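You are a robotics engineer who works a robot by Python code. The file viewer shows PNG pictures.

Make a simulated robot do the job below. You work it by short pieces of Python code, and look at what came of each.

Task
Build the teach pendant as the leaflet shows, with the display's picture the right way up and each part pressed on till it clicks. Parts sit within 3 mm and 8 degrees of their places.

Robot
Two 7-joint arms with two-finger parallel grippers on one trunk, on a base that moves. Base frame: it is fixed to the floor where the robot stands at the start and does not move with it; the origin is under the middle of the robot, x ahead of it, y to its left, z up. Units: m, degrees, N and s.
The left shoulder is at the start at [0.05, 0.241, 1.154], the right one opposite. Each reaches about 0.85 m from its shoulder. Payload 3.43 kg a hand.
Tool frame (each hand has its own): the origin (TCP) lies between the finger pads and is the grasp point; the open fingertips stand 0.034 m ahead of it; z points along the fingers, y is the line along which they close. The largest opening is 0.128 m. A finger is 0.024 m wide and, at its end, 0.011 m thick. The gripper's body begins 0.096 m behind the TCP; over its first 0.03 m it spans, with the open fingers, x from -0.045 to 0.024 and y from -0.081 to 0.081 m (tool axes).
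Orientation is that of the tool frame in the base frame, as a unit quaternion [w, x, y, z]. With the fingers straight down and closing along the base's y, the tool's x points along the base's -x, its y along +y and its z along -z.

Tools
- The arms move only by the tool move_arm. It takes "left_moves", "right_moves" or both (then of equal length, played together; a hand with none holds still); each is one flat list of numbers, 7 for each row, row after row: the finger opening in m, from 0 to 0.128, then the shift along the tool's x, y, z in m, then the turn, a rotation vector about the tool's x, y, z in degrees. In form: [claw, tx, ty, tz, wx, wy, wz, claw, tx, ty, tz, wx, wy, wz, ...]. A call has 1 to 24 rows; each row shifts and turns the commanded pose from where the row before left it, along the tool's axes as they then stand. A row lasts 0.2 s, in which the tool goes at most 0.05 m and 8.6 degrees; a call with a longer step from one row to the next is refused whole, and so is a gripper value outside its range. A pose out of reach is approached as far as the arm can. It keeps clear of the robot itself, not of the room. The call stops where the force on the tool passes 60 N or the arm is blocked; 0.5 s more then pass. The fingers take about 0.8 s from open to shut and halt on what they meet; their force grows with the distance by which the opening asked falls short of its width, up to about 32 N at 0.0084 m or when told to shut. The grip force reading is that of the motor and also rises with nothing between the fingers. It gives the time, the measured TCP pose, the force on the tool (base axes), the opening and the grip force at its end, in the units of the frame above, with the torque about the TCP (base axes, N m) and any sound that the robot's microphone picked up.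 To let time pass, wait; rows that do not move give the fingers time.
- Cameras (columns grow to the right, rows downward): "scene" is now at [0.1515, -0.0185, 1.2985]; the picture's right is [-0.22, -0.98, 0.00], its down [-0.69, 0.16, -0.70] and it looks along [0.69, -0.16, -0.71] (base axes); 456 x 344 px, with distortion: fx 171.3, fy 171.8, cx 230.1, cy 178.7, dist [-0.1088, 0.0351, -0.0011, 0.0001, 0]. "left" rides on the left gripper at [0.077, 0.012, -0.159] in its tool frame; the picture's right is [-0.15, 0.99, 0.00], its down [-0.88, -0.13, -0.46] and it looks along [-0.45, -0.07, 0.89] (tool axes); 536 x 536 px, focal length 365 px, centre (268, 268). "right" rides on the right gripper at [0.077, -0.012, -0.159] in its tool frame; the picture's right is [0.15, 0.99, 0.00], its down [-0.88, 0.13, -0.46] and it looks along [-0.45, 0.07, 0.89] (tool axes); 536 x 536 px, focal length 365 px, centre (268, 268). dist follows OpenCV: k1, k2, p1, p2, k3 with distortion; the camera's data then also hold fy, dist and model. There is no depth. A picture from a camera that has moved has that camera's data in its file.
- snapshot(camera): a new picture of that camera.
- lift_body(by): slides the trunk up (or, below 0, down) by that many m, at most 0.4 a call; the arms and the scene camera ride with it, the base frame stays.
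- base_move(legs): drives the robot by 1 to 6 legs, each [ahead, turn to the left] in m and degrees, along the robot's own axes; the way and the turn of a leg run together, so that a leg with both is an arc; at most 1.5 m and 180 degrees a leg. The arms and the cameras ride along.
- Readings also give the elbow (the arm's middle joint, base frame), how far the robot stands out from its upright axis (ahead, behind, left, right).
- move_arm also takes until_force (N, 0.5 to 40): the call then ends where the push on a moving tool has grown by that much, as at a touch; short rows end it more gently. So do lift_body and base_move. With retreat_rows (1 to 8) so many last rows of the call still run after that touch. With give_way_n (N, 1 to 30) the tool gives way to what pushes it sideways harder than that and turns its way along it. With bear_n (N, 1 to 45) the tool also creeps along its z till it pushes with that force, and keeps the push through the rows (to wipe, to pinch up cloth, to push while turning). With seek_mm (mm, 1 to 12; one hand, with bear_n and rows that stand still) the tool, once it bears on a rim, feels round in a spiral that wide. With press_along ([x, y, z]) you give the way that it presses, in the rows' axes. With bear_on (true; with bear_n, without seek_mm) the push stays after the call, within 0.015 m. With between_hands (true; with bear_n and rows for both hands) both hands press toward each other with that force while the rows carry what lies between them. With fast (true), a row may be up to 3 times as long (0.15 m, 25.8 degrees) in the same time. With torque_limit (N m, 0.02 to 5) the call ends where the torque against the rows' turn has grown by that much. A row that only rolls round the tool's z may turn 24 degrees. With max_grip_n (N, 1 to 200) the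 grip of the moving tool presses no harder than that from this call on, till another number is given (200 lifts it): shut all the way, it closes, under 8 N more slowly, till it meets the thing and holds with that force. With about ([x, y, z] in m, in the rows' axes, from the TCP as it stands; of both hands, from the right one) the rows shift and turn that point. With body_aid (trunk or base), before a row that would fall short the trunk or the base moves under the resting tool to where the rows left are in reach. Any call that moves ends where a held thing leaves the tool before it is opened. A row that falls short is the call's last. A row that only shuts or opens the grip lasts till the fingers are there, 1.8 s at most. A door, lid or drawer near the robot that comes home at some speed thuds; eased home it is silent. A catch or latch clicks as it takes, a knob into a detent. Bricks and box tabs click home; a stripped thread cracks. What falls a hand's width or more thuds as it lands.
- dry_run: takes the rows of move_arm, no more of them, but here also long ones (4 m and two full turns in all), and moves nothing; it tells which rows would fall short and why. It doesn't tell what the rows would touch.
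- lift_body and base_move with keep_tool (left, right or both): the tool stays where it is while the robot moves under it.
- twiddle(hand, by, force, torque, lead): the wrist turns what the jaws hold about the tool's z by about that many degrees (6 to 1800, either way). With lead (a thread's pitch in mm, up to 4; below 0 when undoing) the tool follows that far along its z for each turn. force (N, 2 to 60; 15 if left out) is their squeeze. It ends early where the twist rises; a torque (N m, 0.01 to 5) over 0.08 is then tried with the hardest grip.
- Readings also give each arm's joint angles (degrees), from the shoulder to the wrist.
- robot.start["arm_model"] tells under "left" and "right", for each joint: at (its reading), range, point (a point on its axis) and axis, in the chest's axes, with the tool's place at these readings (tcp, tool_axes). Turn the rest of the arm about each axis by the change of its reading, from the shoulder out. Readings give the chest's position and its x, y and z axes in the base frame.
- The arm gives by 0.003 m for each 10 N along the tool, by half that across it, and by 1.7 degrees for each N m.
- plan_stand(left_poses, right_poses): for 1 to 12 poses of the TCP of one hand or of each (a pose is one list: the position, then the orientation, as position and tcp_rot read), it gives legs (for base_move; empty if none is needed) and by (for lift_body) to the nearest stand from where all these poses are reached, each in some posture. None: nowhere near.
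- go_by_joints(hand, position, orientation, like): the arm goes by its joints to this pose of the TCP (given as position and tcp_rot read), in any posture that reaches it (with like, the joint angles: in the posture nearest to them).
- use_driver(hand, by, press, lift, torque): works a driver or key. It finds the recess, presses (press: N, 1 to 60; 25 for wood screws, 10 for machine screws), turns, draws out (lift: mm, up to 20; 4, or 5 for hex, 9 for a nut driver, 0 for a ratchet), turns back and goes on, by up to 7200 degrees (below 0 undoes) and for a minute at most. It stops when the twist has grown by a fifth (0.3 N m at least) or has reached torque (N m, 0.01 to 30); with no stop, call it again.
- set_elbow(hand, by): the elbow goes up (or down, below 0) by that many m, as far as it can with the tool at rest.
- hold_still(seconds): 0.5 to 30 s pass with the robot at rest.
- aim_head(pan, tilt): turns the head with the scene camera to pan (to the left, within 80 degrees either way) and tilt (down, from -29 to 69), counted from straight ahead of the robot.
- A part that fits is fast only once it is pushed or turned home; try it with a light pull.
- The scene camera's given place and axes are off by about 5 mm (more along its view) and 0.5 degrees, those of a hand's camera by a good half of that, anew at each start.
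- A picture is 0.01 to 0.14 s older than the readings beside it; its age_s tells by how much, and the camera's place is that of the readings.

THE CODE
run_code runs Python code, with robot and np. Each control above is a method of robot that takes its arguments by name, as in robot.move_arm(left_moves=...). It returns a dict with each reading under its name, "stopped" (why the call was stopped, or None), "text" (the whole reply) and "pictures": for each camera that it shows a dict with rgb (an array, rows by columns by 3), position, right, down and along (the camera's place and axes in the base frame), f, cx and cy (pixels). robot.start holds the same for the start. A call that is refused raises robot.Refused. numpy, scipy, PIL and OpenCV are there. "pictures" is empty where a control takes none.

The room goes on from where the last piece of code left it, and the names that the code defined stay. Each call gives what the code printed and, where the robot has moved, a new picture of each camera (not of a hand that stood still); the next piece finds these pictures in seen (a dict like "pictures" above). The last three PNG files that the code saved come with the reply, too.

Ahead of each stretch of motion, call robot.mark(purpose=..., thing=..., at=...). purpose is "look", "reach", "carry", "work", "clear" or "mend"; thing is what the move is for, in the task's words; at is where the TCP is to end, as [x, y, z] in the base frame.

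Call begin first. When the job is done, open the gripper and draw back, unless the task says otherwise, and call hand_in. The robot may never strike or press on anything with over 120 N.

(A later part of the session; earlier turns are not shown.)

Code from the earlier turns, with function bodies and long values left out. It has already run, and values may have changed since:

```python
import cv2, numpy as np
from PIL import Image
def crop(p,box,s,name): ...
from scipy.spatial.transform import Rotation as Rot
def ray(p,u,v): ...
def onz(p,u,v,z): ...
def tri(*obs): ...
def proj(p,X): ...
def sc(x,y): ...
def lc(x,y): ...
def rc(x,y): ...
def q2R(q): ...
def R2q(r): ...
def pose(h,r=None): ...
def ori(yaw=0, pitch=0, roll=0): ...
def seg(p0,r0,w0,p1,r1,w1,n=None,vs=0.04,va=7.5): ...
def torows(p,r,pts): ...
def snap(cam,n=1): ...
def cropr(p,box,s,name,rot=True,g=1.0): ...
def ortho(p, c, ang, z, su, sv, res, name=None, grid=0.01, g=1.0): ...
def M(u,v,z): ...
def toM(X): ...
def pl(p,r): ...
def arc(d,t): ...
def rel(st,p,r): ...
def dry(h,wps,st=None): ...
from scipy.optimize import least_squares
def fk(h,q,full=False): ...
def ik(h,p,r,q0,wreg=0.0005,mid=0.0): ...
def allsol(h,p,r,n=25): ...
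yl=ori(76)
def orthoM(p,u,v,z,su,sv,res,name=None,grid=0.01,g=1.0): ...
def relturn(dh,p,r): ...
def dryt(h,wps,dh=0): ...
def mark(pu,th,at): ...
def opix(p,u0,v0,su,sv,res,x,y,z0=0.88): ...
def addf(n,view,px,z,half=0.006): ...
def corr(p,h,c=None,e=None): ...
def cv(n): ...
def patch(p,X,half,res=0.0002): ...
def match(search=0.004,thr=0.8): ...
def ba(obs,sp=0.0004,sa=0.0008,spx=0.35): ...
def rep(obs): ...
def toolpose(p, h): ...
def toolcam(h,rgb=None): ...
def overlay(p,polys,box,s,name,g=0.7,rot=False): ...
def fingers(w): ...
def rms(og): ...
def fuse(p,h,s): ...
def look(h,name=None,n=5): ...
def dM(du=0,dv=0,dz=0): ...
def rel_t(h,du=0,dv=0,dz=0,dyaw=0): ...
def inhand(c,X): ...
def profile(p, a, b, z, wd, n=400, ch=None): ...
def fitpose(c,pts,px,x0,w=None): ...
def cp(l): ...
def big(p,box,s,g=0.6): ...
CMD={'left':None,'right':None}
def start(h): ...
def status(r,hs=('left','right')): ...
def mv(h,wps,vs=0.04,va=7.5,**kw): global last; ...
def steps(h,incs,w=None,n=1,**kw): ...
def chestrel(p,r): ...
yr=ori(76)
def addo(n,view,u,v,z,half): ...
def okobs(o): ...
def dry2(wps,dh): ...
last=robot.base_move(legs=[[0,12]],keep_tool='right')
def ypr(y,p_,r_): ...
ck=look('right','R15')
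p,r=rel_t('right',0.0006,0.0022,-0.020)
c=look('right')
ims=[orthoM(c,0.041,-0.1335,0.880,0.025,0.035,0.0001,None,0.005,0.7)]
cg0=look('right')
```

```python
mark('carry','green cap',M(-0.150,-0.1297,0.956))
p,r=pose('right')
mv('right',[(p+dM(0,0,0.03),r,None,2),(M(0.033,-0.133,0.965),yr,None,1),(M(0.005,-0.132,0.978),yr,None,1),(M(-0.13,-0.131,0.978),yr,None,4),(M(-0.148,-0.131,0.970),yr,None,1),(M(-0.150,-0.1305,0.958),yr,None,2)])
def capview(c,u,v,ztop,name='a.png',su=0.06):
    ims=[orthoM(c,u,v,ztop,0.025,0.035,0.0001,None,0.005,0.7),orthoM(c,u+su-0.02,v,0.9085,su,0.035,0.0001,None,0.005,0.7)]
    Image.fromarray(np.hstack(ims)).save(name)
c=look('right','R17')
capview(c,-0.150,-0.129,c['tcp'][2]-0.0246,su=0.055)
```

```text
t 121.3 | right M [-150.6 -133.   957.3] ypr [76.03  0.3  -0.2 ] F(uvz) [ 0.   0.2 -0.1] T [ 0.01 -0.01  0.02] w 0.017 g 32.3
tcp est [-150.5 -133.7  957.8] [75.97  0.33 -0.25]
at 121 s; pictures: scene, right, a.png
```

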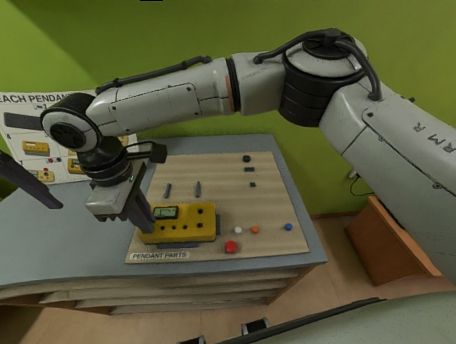

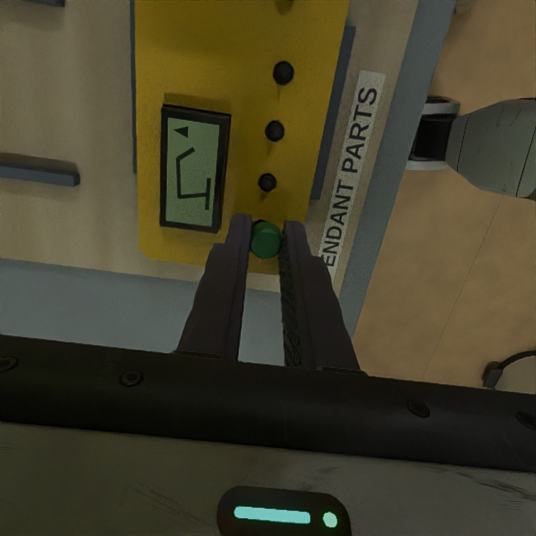

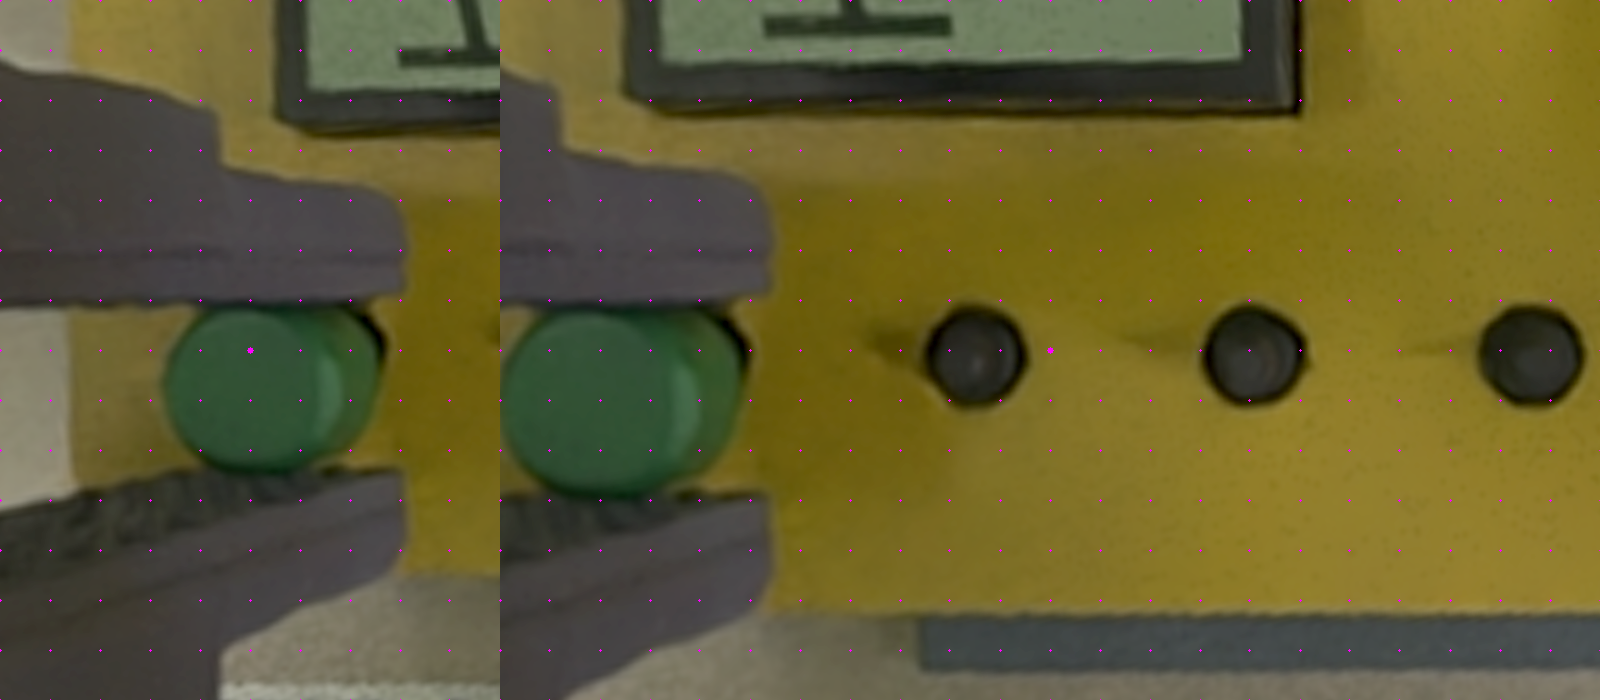

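```python
steps('right',[(0.5,3.0,-3,2)])
c=look('right')
capview(c,-0.150,-0.129,c['tcp'][2]-0.0246,su=0.055)
```

```text
t 122.0 | right M [-148.4 -128.2  954.9] ypr [75.94  0.3  -0.2 ] F(uvz) [-0.2 -0.  -0.4] T [-0.01  0.02  0.01] w 0.017 g 31.9
tcp est [-147.9 -128.8  955.3] [75.93  0.26 -0.25]
at 122 s; pictures: scene, right, a.png
```

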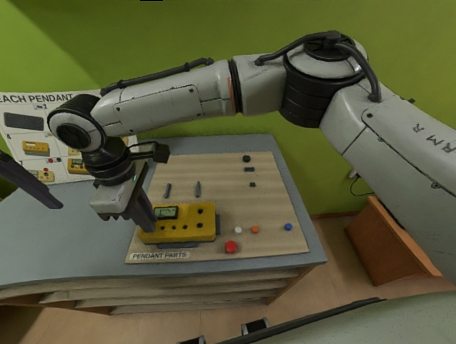

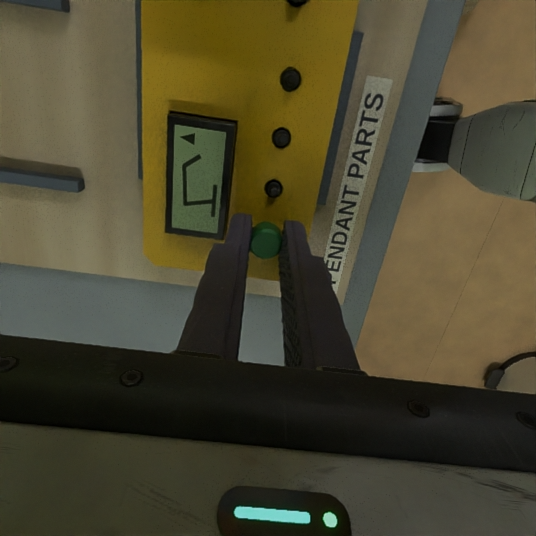

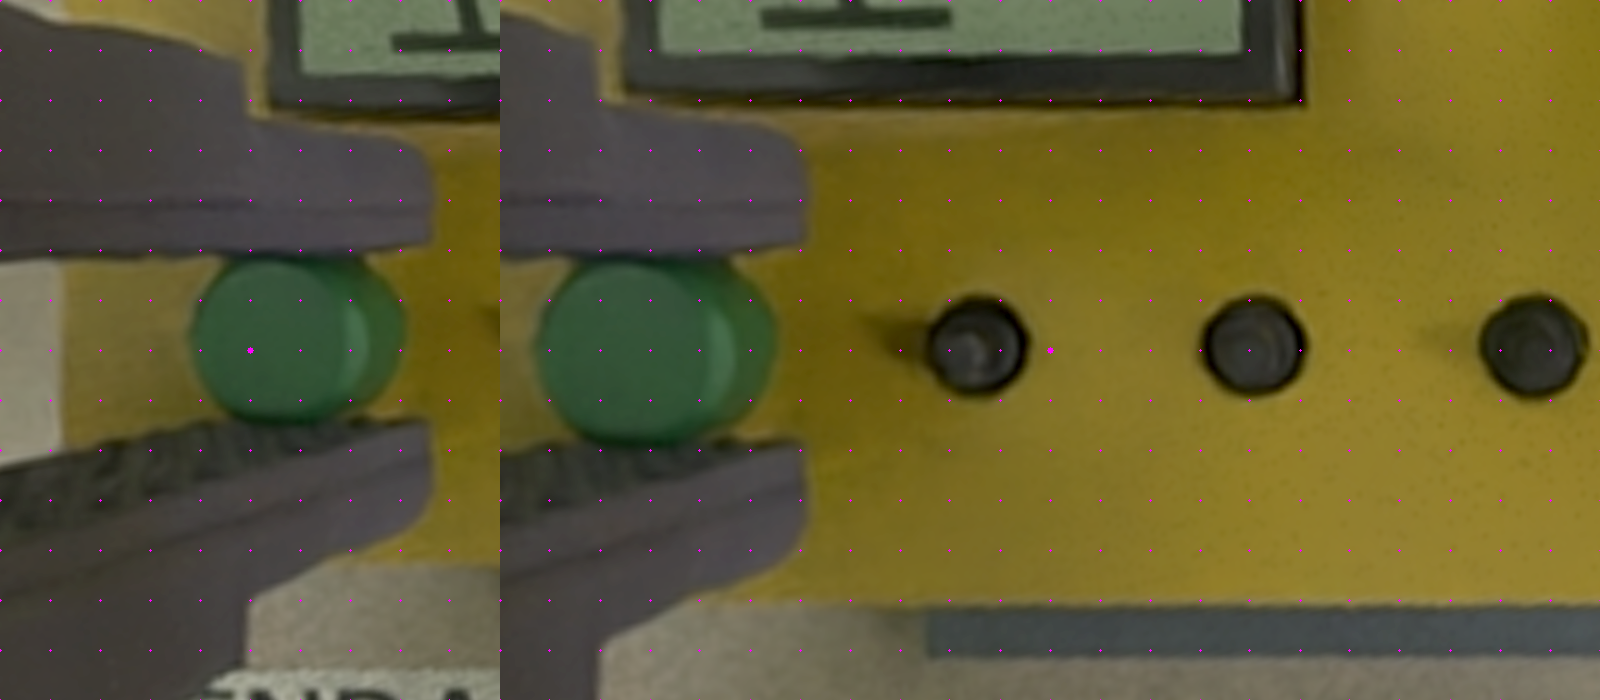

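```python
def holes(c,us,v0=-0.129,z=0.9085,R=0.0075):
    out=[]
    for u in us:
        im=orthoM(c,u,v0,z,0.009,0.009,0.0001,None,0).astype(float)
        y=im[...,0]+im[...,1]-2*im[...,2];lo=np.percentile(y,8);hi=np.percentile(y,70)
        m=(y<(lo+hi)/2).astype(np.uint8);n,lab,stt,cen=cv2.connectedComponentsWithStats(m);k=1+np.argmax(stt[1:,4])
        out.append([u*1000-9+(cen[k][0]+.5)*.1,v0*1000+9-(cen[k][1]+.5)*.1,2*np.sqrt(stt[k,4]/np.pi)*.1])
    return np.array(out)
def part(c,off):
    # a point fixed in the hand, in mat mm
    return toM(c['tcp']+c['R']@off)*1000
offG=inhand(c,M(-0.1479,-0.1278,c['tcp'][2]-0.0246))[0];print(offG,holes(c,[-0.1224,-0.0945,-0.0667]))
steps('right',[(-1.3,-0.5,-1,2)])
c=look('right');H=holes(c,[-0.1224,-0.0945,-0.0667]);print(H,part(c,offG),part(c,offG+[0,0,0.012]))
capview(c,-0.150,-0.129,c['tcp'][2]-0.0246,su=0.055)
```

```text
[-0.0001 -0.0009  0.0246] [[-123.1107 -128.6527   11.1424]
 [ -94.6534 -128.6591   10.5315]
 [ -66.6603 -128.7213   10.6779]]
t 122.6 | right M [-149.8 -129.7  953.8] ypr [75.94  0.3  -0.2 ] F(uvz) [ 0.   0.3 -1. ] T [ 0.   -0.01 -0.04] w 0.017 g 32.1
tcp est [-150.2 -129.5  954.4] [75.94  0.3  -0.24]
[[-123.6476 -128.8639   10.9807]
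 [ -95.3788 -128.6585   10.497 ]
 [ -67.4901 -128.6886   10.6708]] [-150.2178 -128.4855  929.8253] [-150.1547 -128.4347  917.8256]
at 123 s; pictures: scene, a.png
```

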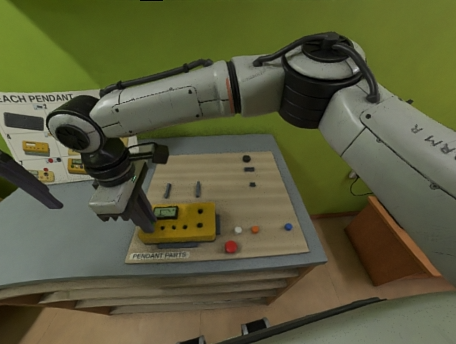

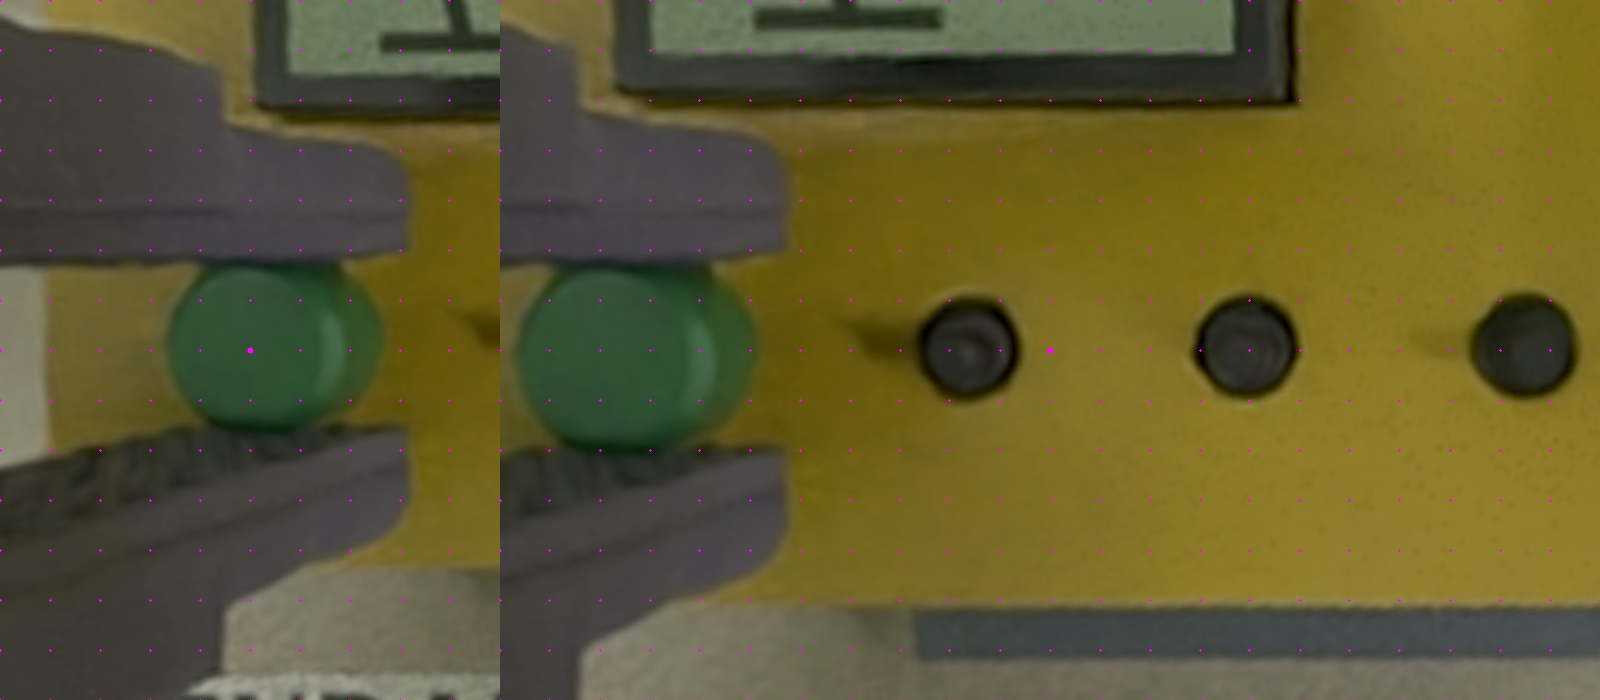

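```python
mark('work','green cap',M(-0.1505,-0.1297,0.945))
steps('right',[(-0.5,-0.1,-1.5,1),(0,0,-12,6)],until_force=10)
c=look('right');H=holes(c,[-0.1224,-0.0945,-0.0667]);print(H,part(c,offG))
capview(c,-0.150,-0.129,c['tcp'][2]-0.0246,su=0.055)
```

```text
t 124.7 | right M [-151.3 -129.2  944.8] ypr [76.03  0.23 -0.11] F(uvz) [-0.  -2.   0.4] T [-0.05  0.07  0.03] w 0.017 g 31.9
   >> heard: snap
   >> stopped in row 7 (right hand): the force on the tool changed by as much as was asked; the commanded pose now lies on the row's line, as far along as the tool got
tcp est [-151.8 -129.5  944.9] [75.94  0.19 -0.21]
[[-123.1477 -128.8745   10.5893]
 [ -95.2647 -128.7589   10.5454]
 [ -67.4951 -128.8463   10.8401]] [-151.8221 -128.4434  920.3351]
at 125 s; pictures: scene, right, a.png
```

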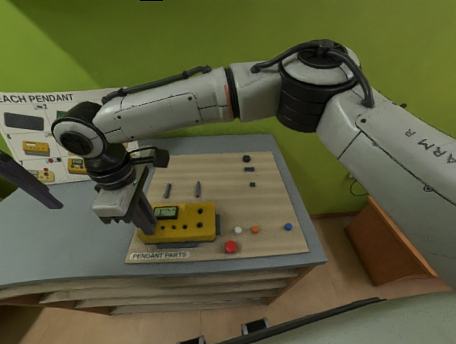

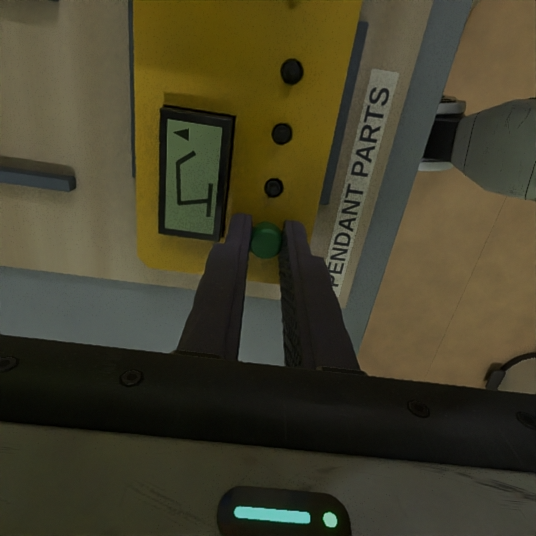

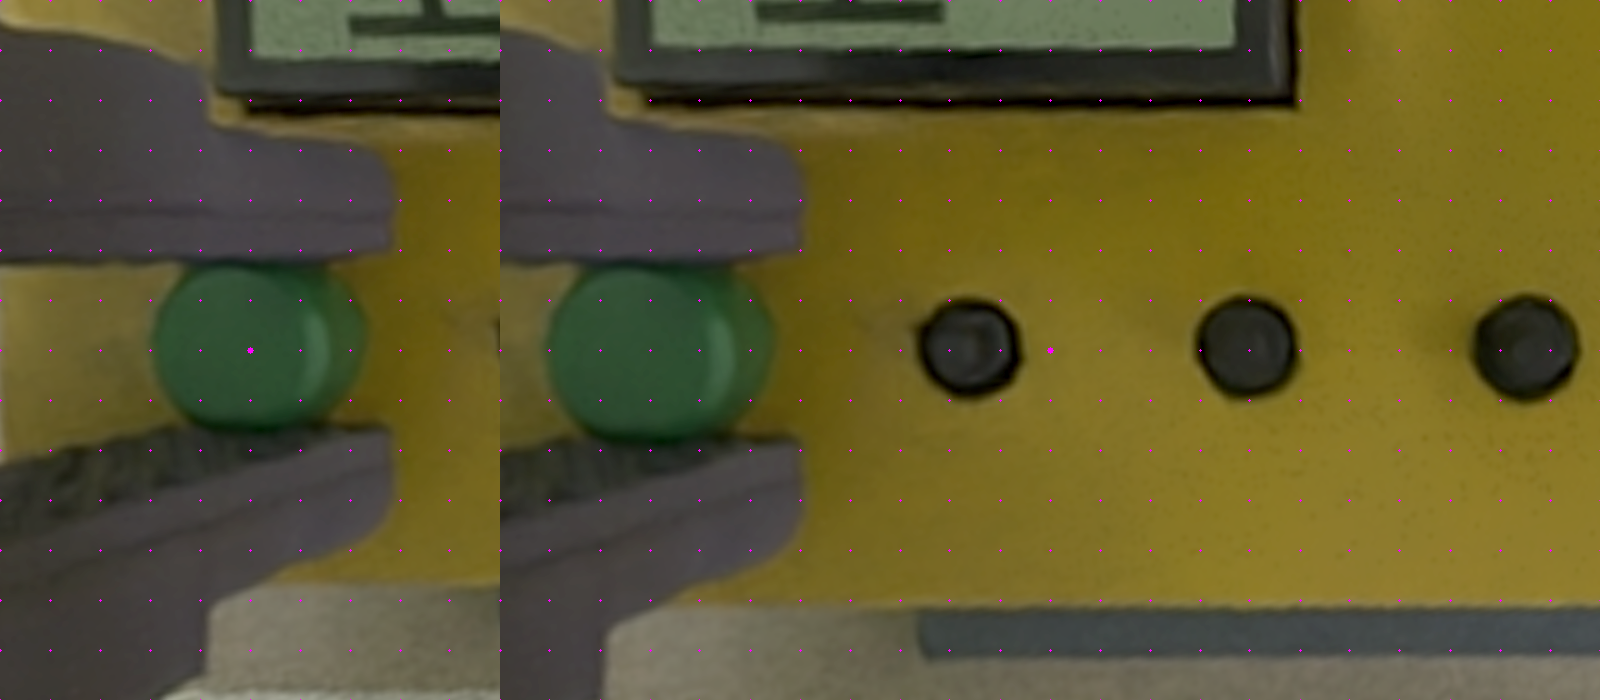

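```python
def release(th,w,dz=0.03):
    p,r=pose('right');mark('clear',th,p+dM(0,0,dz))
    mv('right',[(None,None,w,1)]);CMD['right']=None
    assert last['right_width']>w-0.002
def capfit(c,u,v,z,R=0.0085,sector=(110,250)):
    # fit the far (left) rim of a round part by colour step
    cen=np.array([u,v]);
    for it in range(3):
        pts=[]
        for a in np.radians(np.linspace(*sector,29)):
            d=np.array([np.cos(a),np.sin(a)]);uv,im=profile(c,cen+d*(R-0.0035),cen+d*(R+0.0035),z,0.0003,71)
            im=cv2.GaussianBlur(im,(1,0),sigmaX=0,sigmaY=2) if False else im
            ch=im/ (im.sum(1,keepdims=True)+1e-6);f=np.c_[ch,np.log(im.sum(1)+1)*0.12]
            dd=f[-8:].mean(0)-f[:8].mean(0);t=(f-f[:8].mean(0))@dd/(dd@dd);k=np.argmax(t>0.5);pts.append(uv[k])
        pts=np.array(pts);s=least_squares(lambda x:(np.linalg.norm(pts-x,axis=1)-R)*1000,cen,loss='soft_l1',f_scale=0.2,x_scale=0.001);cen=s.x
    return cen,np.sqrt(np.mean(s.fun**2))
print(capfit(c,-0.1518,-0.1284,c['tcp'][2]-0.0246,0.0083,(125,235)),capfit(cv('R15'),0.068,-0.129,0.881,0.0083),capfit(cv('R16'),0.068,-0.129,0.881,0.0083),capfit(cv('R16'),0.114,-0.129,0.881,0.0083))
release('green cap',0.0215)
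p,r=pose('right')
mark('reach','white cap',M(0.068,-0.1298,0.907))
mv('right',[(p+dM(0,-0.0005,0.022),r,0.0215,2),(M(-0.135,-0.131,0.979),yr,0.0215,1),(M(0.045,-0.130,0.977),yr,0.026,5),(M(0.066,-0.1298,0.958),yr,0.026,1),(M(0.068,-0.1298,0.927),yr,0.026,2)])
c=look('right');cen,e=capfit(c,0.068,-0.129,0.881,0.0083,(125,235));print(cen*1000,e)
orthoM(c,0.068,-0.129,0.881,0.03,0.035,0.0001,'a.png',0.005,0.7);
```

```text
(array([-0.1515, -0.1284]), np.float64(0.1752006107868019)) (array([ 0.0675, -0.129 ]), np.float64(0.15146678199256958)) (array([ 0.067 , -0.1295]), np.float64(0.14564299553201343)) (array([ 0.1128, -0.1293]), np.float64(0.15451427090627))
t 125.7 | right M [-151.3 -128.3  943.8] ypr [75.94  0.23 -0.11] F(uvz) [ 0.1 -0.1  0.5] T [0.02 0.03 0.01] w 0.0219 g 0.1
   >> heard: pop
t 128.3 | right M [  68.1 -130.   930.8] ypr [75.87  0.2   0.3 ] F(uvz) [-0.9 -0.  -0.6] T [ 0.03 -0.02  0.01] w 0.0258 g 0.1
tcp est [  68.3 -131.2  930.2] [75.95  0.15  0.28]
[  68.037  -130.2305] 0.08381358722939487
at 128 s; pictures: scene, right, a.png
```

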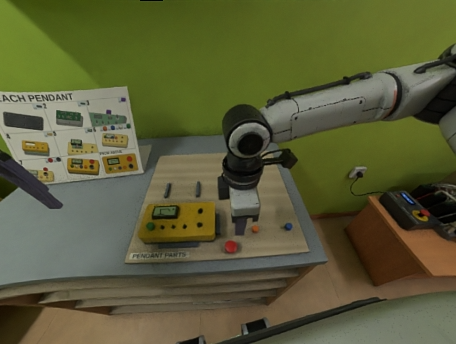

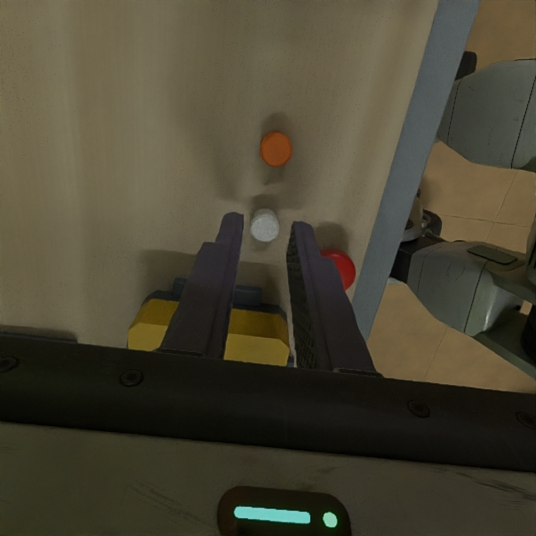

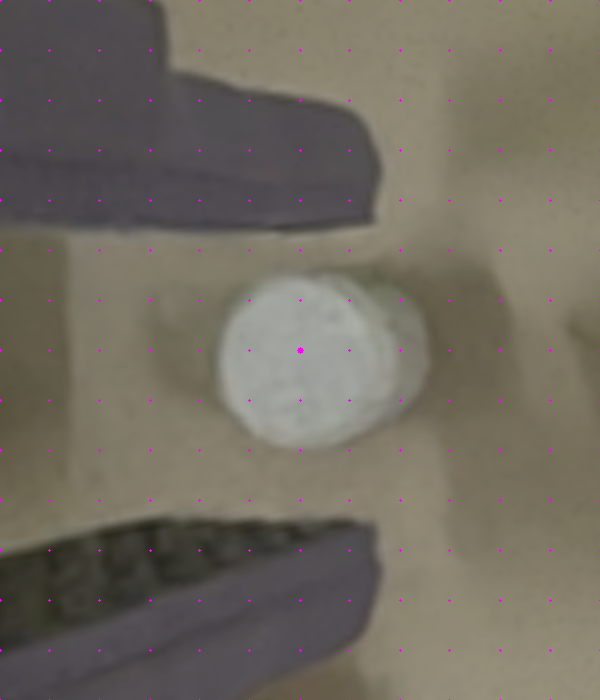

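```python
cw0=c
print(dry('left',[(M(-0.22,-0.16,1.02),yl),(M(-0.15,-0.129,0.975),yl),(M(-0.15,-0.129,0.945),yl),(M(-0.122,-0.088,0.975),yl),(M(-0.122,-0.088,0.945),yl)]))
mark('mend','green cap',M(-0.15,-0.129,0.972))
mv('left',[(M(-0.18,-0.14,1.0),yl,0.09,4),(M(-0.15,-0.129,0.972),yl,0.08,2)])
cl=look('left','L16')
ims=[orthoM(cl,-0.115,-0.108,z,0.065,0.04,0.0001,None,0.005,0.7) for z in(0.9075,0.917)]
Image.fromarray(np.vstack(ims)).save('a.png')
```

```text
every row is in reach
t 130.0 | left M [-150.9 -129.7  969.6] ypr [75.87 -0.14  0.18] F(uvz) [ 0.  -0.9  0.4] T [-0.03 -0.01  0.01] w 0.0802 g 0.0
tcp est [-150.9 -129.3  970.2] [75.94 -0.22  0.15]
at 130 s; pictures: scene, left, a.png
```

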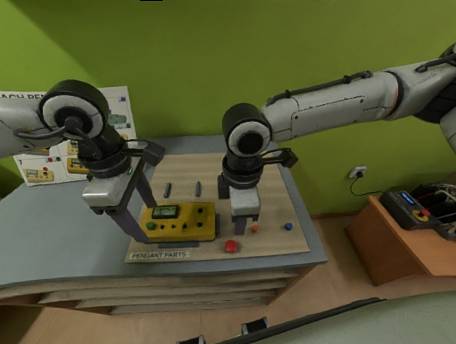

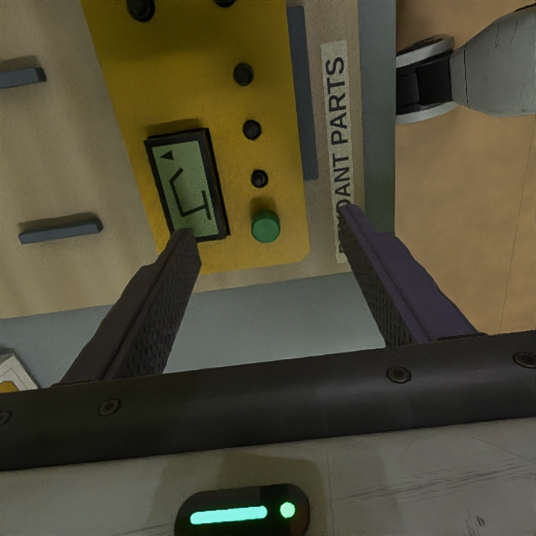

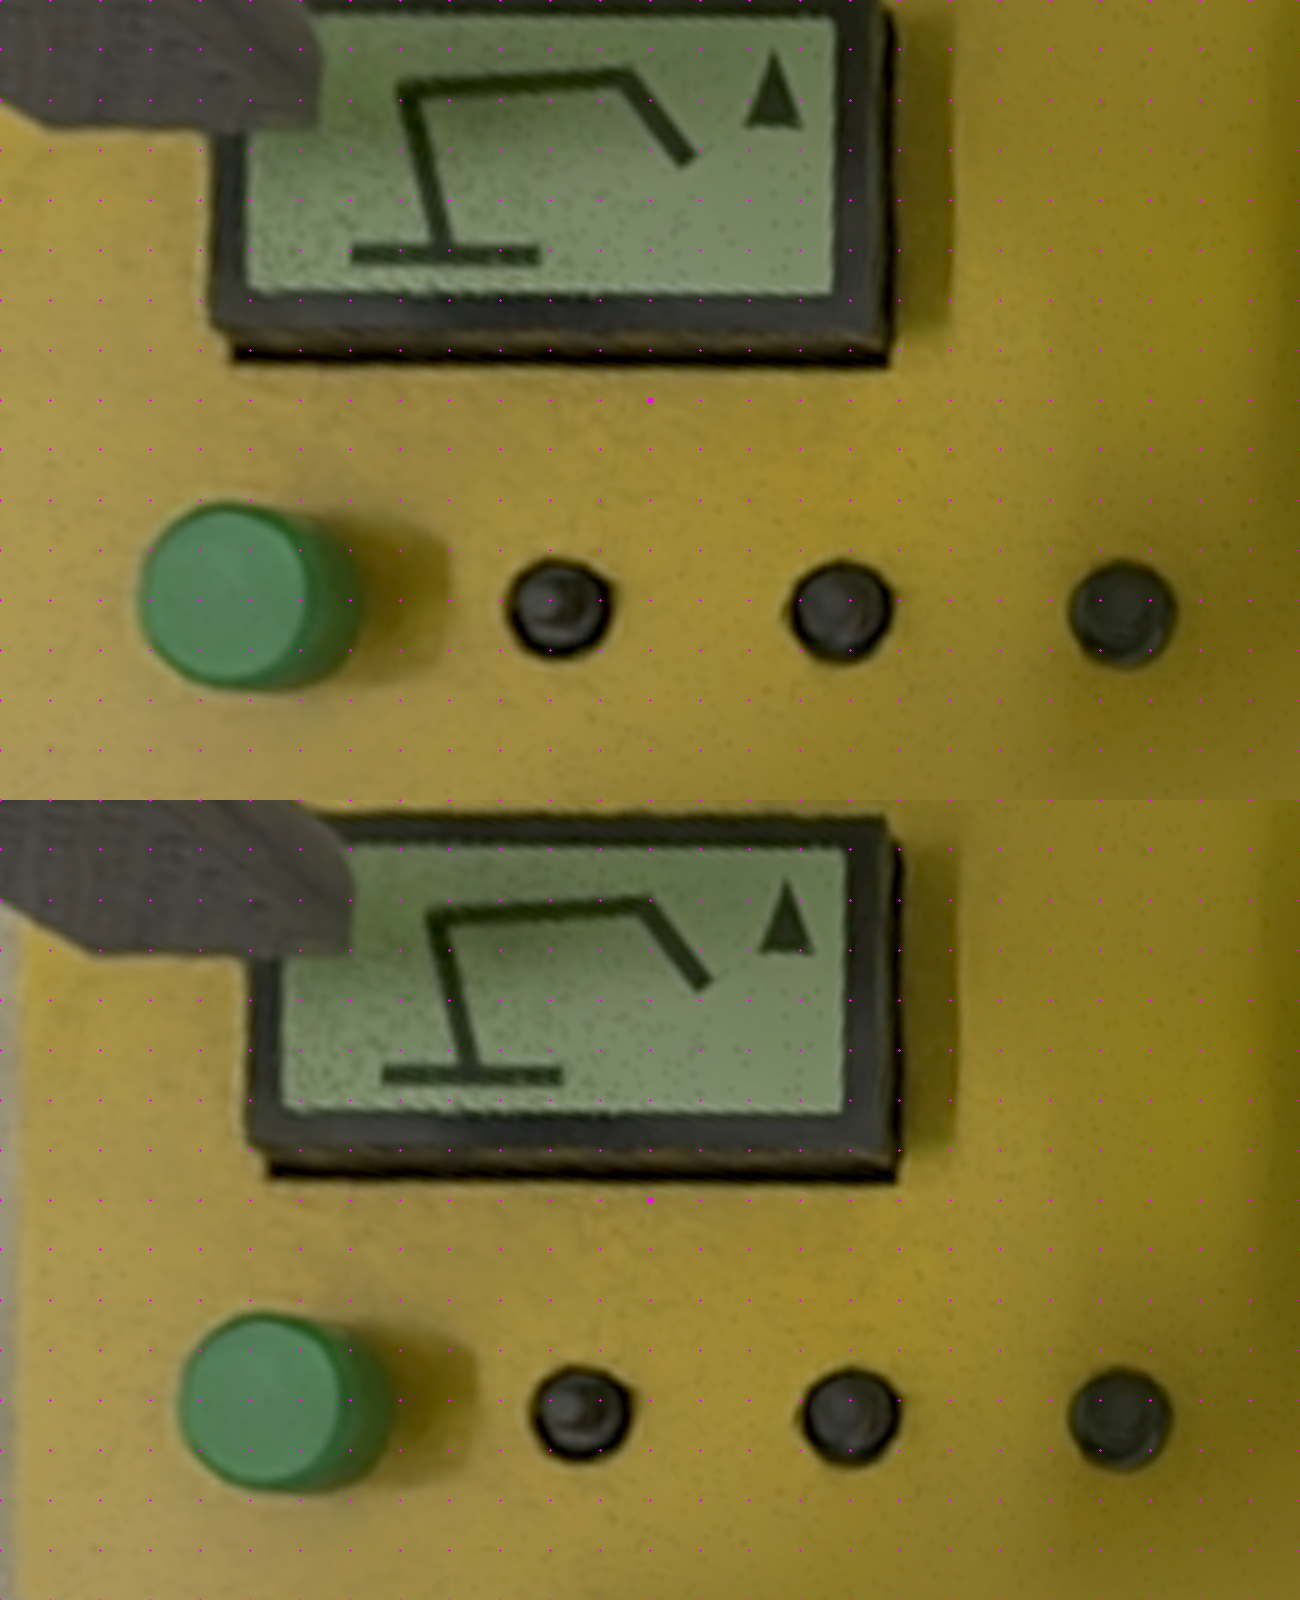

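```python
p,r=rel_t('left',-0.0008,0.0003,-0.008)
mv('left',[(p,yl,0.0235,1),(None,None,0.0235,1)]) if False else None
mv('left',[(p,yl,0.08,1),(None,None,0.0235,1)])
c=look('left');cen,e=capfit(c,-0.152,-0.128,0.921,0.0083,(125,235));print(cen*1000,e,holes(c,[-0.1239,-0.0959,-0.0677],z=0.9075))
orthoM(c,-0.14,-0.12,0.921,0.04,0.035,0.0001,'a.png',0.005,0.7);
```

```text
t 131.5 | left M [-150.6 -128.7  962.6] ypr [76.03 -0.07  0.09] F(uvz) [-0.2 -1.1  0.6] T [ 0.    0.   -0.03] w 0.0236 g 0.1
tcp est [-150.5 -129.   962.5] [76.01 -0.06  0.08]
[-150.9118 -128.6731] 0.0609797335369083 [[-122.5981 -129.3019   10.6702]
 [ -94.531  -129.3539   10.6881]
 [ -66.4028 -129.4694   10.783 ]]
at 132 s; pictures: scene, left, a.png
```

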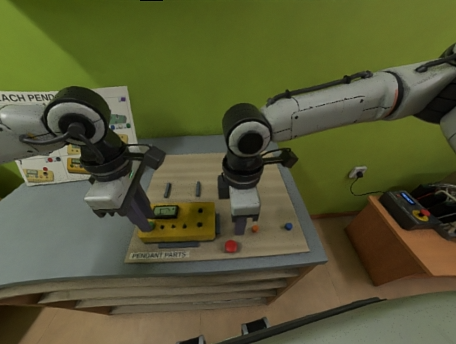

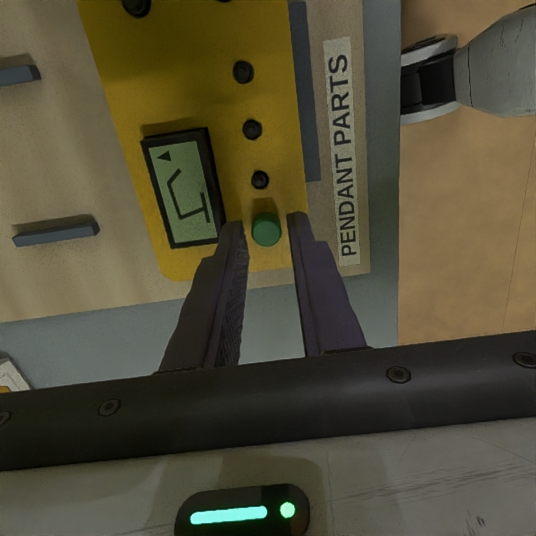

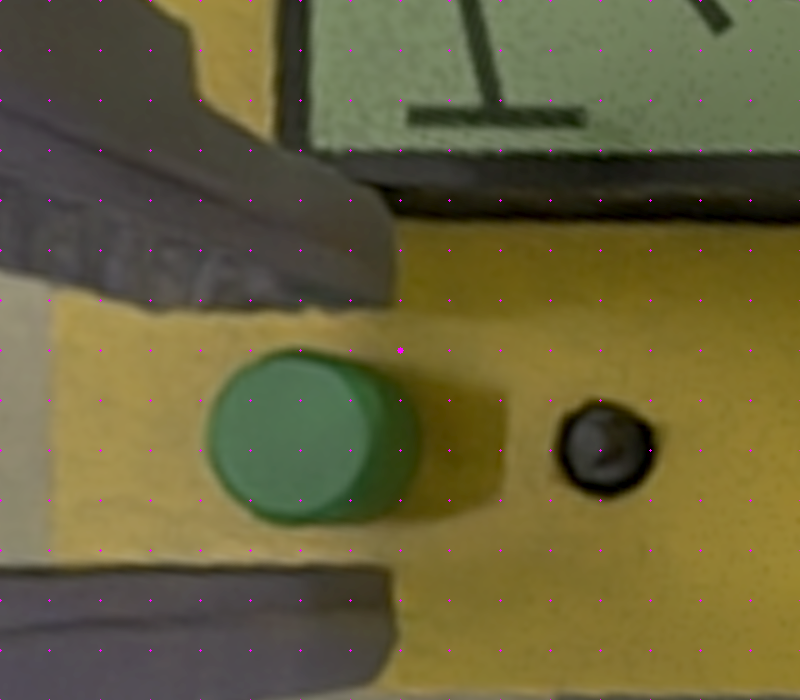

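```python
steps('left',[(-0.2,0,-13,4)],until_force=3)
assert last['stopped'] is None
mv('left',[(None,None,0.0135,1)])
c1=look('left')
steps('left',[(0,0,3,3)],until_force=3)
c2=look('left')
print(holes(c1,[-0.1239,-0.0959,-0.0677],z=0.9075),holes(c2,[-0.1239,-0.0959,-0.0677],z=0.9075))
Image.fromarray(np.hstack([big(c1,(160,50,340,280),4,0.6),big(c2,(160,50,340,280),4,0.6)])).save('a.png')
```

```text
t 132.7 | left M [-150.6 -128.4  947.7] ypr [76.03 -0.07  0.09] F(uvz) [ 0.3  0.2 -0.9] T [-0.01 -0.01 -0.03] w 0.0236 g 0.0
t 133.7 | left M [-150.8 -128.5  947.7] ypr [75.94  0.09  0.07] F(uvz) [-0.2  0.3 -0.1] T [-0.02  0.01 -0.03] w 0.0173 g 12.6
tcp est [-150.5 -128.1  947.3] [75.91  0.13  0.09]
t 134.8 | left M [-148.5 -128.   952.5] ypr [75.94  0.09  0.07] F(uvz) [ 0.4 -0.  -2.1] T [-0.01 -0.    0.01] w 0.0173 g 12.8
tcp est [-148.6 -128.8  952.7] [75.95  0.1   0.15]
[[-122.7052 -129.1833   10.6176]
 [ -94.9019 -129.291    10.6606]
 [ -66.9055 -129.3631   10.915 ]] [[-121.7265 -129.2703   10.6934]
 [ -93.3291 -129.2321   10.9581]
 [ -64.892  -129.3199   11.1035]]
at 135 s; pictures: scene, left, a.png
```

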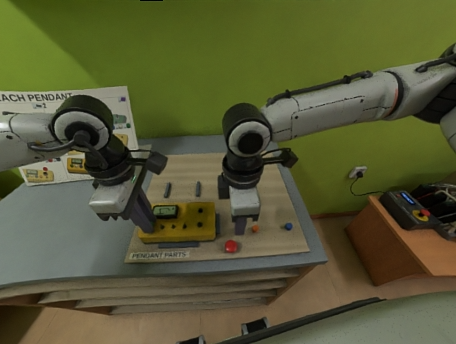

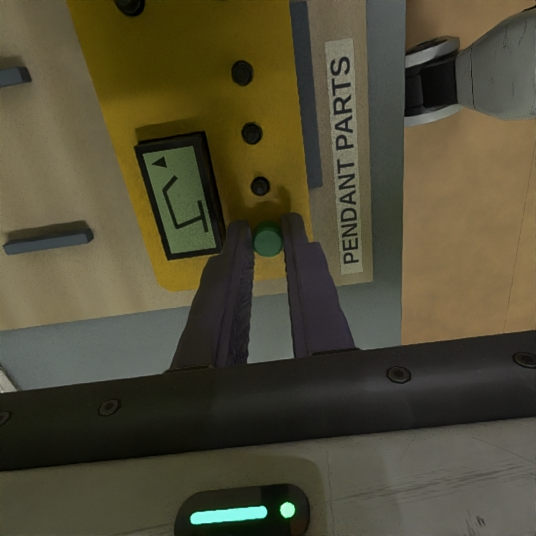

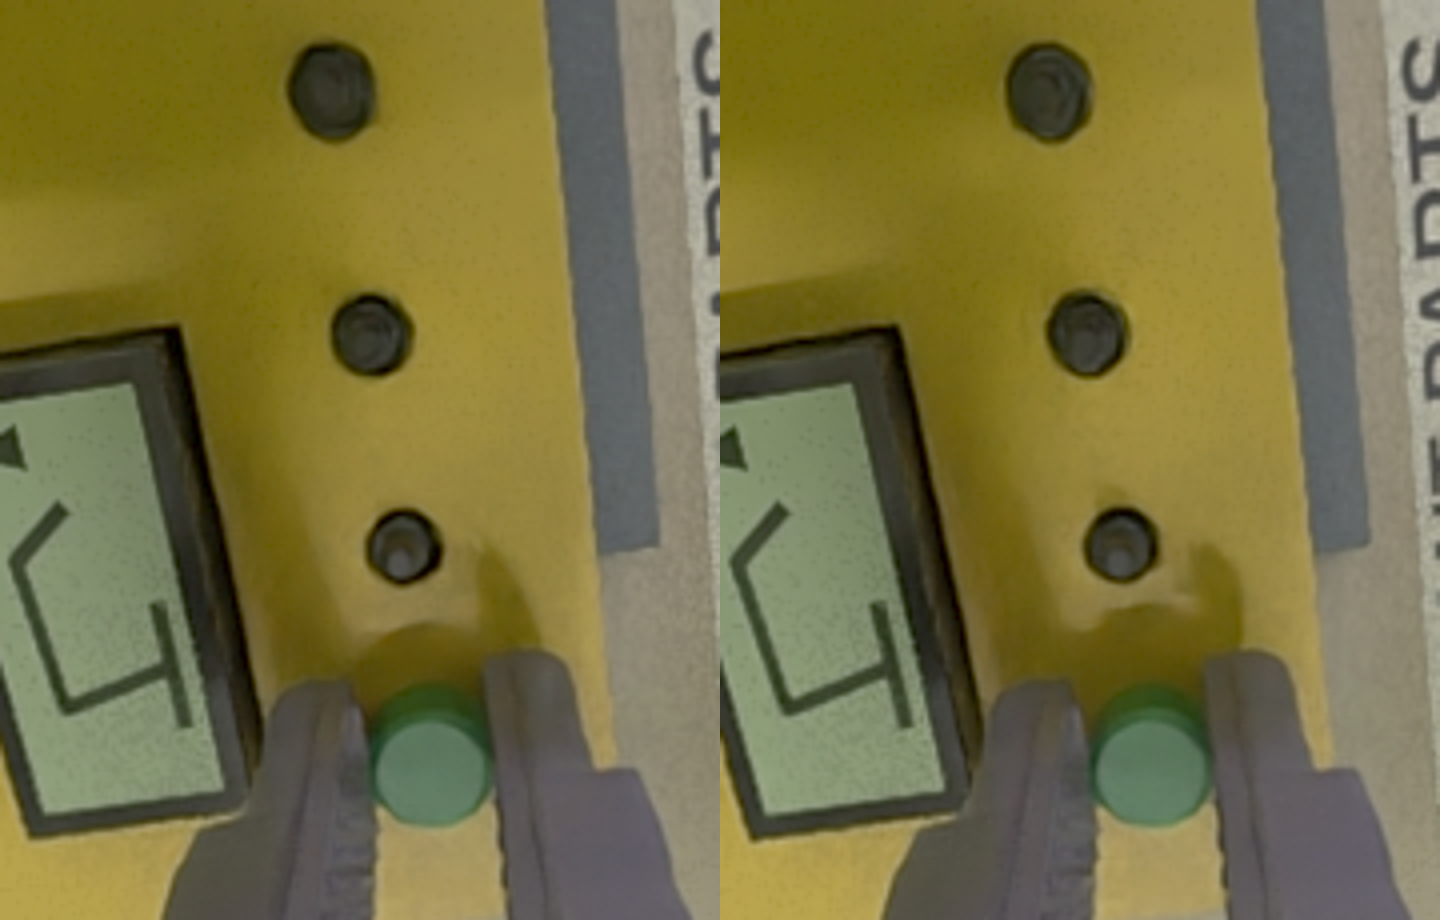

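```python
mv('left',[(None,None,0.008,1)])
steps('left',[(-1.0,0,-4,2),(0,0,-8,6)],until_force=10)
c3=look('left');print(holes(c3,[-0.1239,-0.0959,-0.0677],z=0.9075))
Image.fromarray(np.hstack([big(c1,(160,50,340,280),4,0.6),big(c3,(160,50,340,280),4,0.6)])).save('a.png')
```

```text
t 135.4 | left M [-148.6 -127.9  952.8] ypr [75.94  0.02  0.16] F(uvz) [ 1.3  0.7 -2.4] T [-0.02  0.03 -0.02] w 0.0168 g 31.6
t 137.3 | left M [-151.8 -130.6  948.2] ypr [75.94  0.09  0.07] F(uvz) [-0.5  0.2  1.6] T [-0.  -0.1  0. ] w 0.0168 g 32.4
   >> stopped in row 7 (left hand): the force on the tool changed by as much as was asked; the commanded pose now lies on the row's line, as far along as the tool got
tcp est [-150.9 -129.6  949.1] [75.92  0.15  0.09]
[[-123.4826 -130.4701   10.7623]
 [ -95.3104 -130.4745   10.7226]
 [ -67.0753 -130.4974   10.9992]]
at 137 s; pictures: scene, left, a.png
```

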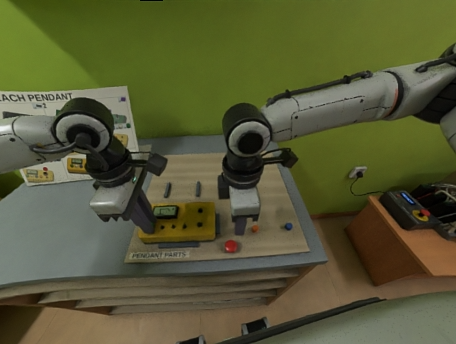

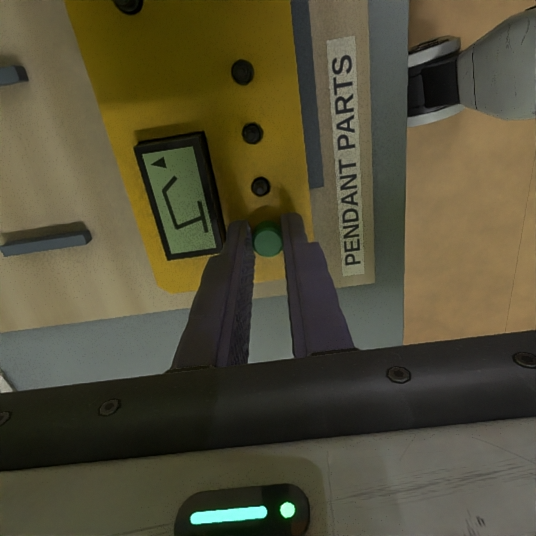

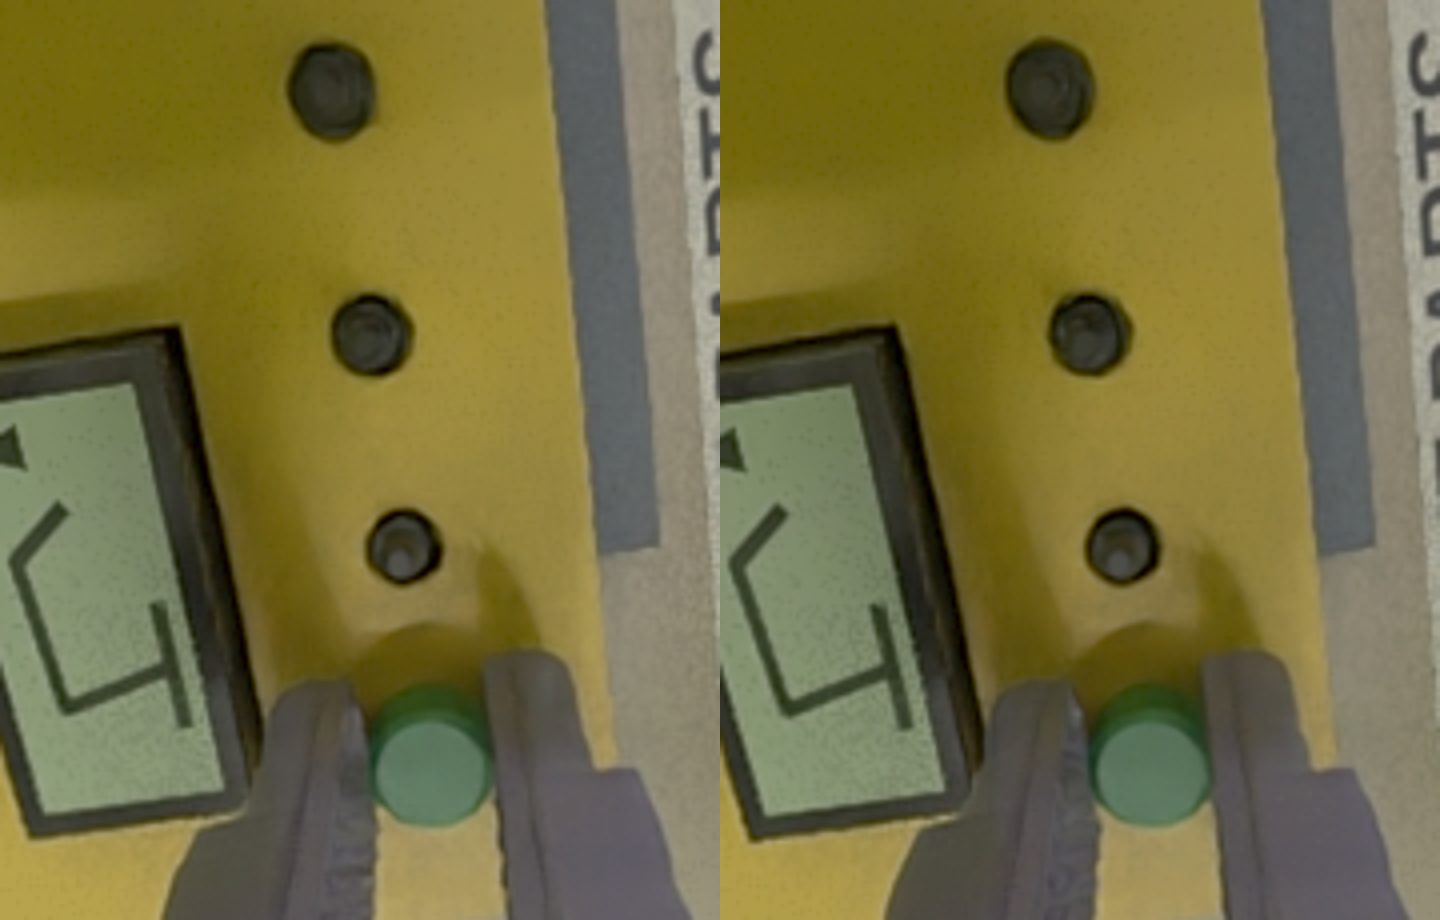

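```python
def track(a,b,px,h=9):
    g1=cv2.cvtColor(a['rgb'],cv2.COLOR_RGB2GRAY);g2=cv2.cvtColor(b['rgb'],cv2.COLOR_RGB2GRAY)
    p,st_,e=cv2.calcOpticalFlowPyrLK(g1,g2,np.float32(px).reshape(-1,1,2),None,winSize=(2*h+1,2*h+1),maxLevel=2)
    return p.reshape(-1,2)
pts={'arrow':((160,162),0.917),'baseline':((203,217),0.917),'elbow':((163,191),0.917),'hole2':((261,186),0.9075),'hole3':((253,134),0.9075),'hole4':((243,73),0.9075),'coverBL':((160,285),0.9075),'lblP':((351,260),0.868),'lblS':((338,60),0.868),'rail':((88,236),0.878)}
for nm,b in (('c2',c2),('c3',c3)):
    print(nm)
    q=track(c1,b,[v[0] for v in pts.values()])
    for (k,(px,z)),qq in zip(pts.items(),q):
        X=onz(c1,*px,z);print('  ',k,'seen',(qq-px).round(2),'if static',(proj(b,X)[0]-px).round(2))
```

```text
c2
   arrow seen [0.24 0.2 ] if static [2.33 1.88]
   baseline seen [0.09 0.02] if static [0.98 0.25]
   elbow seen [0.29 0.05] if static [2.15 0.99]
   hole2 seen [-0.62 -0.6 ] if static [-0.62  1.11]
   hole3 seen [-1.07 -0.39] if static [-0.39  2.7 ]
   hole4 seen [-1.21  0.11] if static [-0.07  4.78]
   coverBL seen [ 1.3  -1.81] if static [ 1.81 -1.43]
   lblP seen [-2.66 -1.2 ] if static [-2.51 -0.73]
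   lblS seen [-2.98  1.68] if static [-2.67  4.46]
   rail seen [ 0.64 -1.14] if static [ 3.21 -0.26]
c3
   arrow seen [-0.22  0.57] if static [-2.17 -1.09]
   baseline seen [0.1  0.48] if static [-2.37 -1.42]
   elbow seen [0.03 0.44] if static [-2.13 -1.28]
   hole2 seen [-0.26 -0.18] if static [-2.77 -1.17]
   hole3 seen [-0.49 -0.38] if static [-2.88 -0.83]
   hole4 seen [-0.63 -0.1 ] if static [-2.99 -0.36]
   coverBL seen [ 81.23 326.72] if static [-1.8  -1.67]
   lblP seen [-1.03  0.28] if static [-2.63 -1.26]
   lblS seen [-1.25  0.21] if static [-3.23 -0.16]
   rail seen [-0.79  0.24] if static [-1.23 -1.26]
at 137 s; pictures: none, as the robot has not moved
```

```python
mv('left',[(None,None,0.0135,1)])
r0_=robot.hold_still(seconds=0.6);last=r0_;status(last,('left',))
p,r=pose('left')
mv('left',[(p,Rot.from_euler('z',5,degrees=True)*r,None,6)],torque_limit=0.1)
r0_=robot.hold_still(seconds=0.6);last=r0_;status(last,('left',))
c4=look('left');print(holes(c4,[-0.1239,-0.0959,-0.0677],z=0.9075))
Image.fromarray(np.hstack([big(c3,(160,50,340,280),4,0.6),big(c4,(160,50,340,280),4,0.6)])).save('a.png')
```

```text
t 137.9 | left M [-152.1 -130.7  948.2] ypr [75.87  0.5   0.1 ] F(uvz) [ 1.3 -0.7 -0.2] T [ 0.02 -0.07  0.03] w 0.0172 g 14.1
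t 138.5 | left M [-152.2 -130.7  948.2] ypr [75.87  0.5   0.1 ] F(uvz) [ 2.7 -0.8 -0.6] T [ 0.02 -0.11  0.  ] w 0.0172 g 14.7
t 140.0 | left M [-150.9 -129.2  948.6] ypr [81.08  0.01  0.16] F(uvz) [ 1.6  0.1 -1.7] T [-0.03 -0.02 -0.03] w 0.0172 g 14.5
t 140.6 | left M [-150.9 -129.2  948.7] ypr [81.08  0.01  0.16] F(uvz) [ 0.3 -0.8 -1.3] T [-0.02  0.04 -0.02] w 0.0172 g 14.5
tcp est [-150.5 -129.4  948.7] [80.97  0.05  0.1 ]
[[-122.4882 -130.0021   10.6032]
 [ -94.4275 -130.0496   10.6445]
 [ -66.3766 -130.1461   10.9097]]
at 141 s; pictures: scene, left, a.png
```

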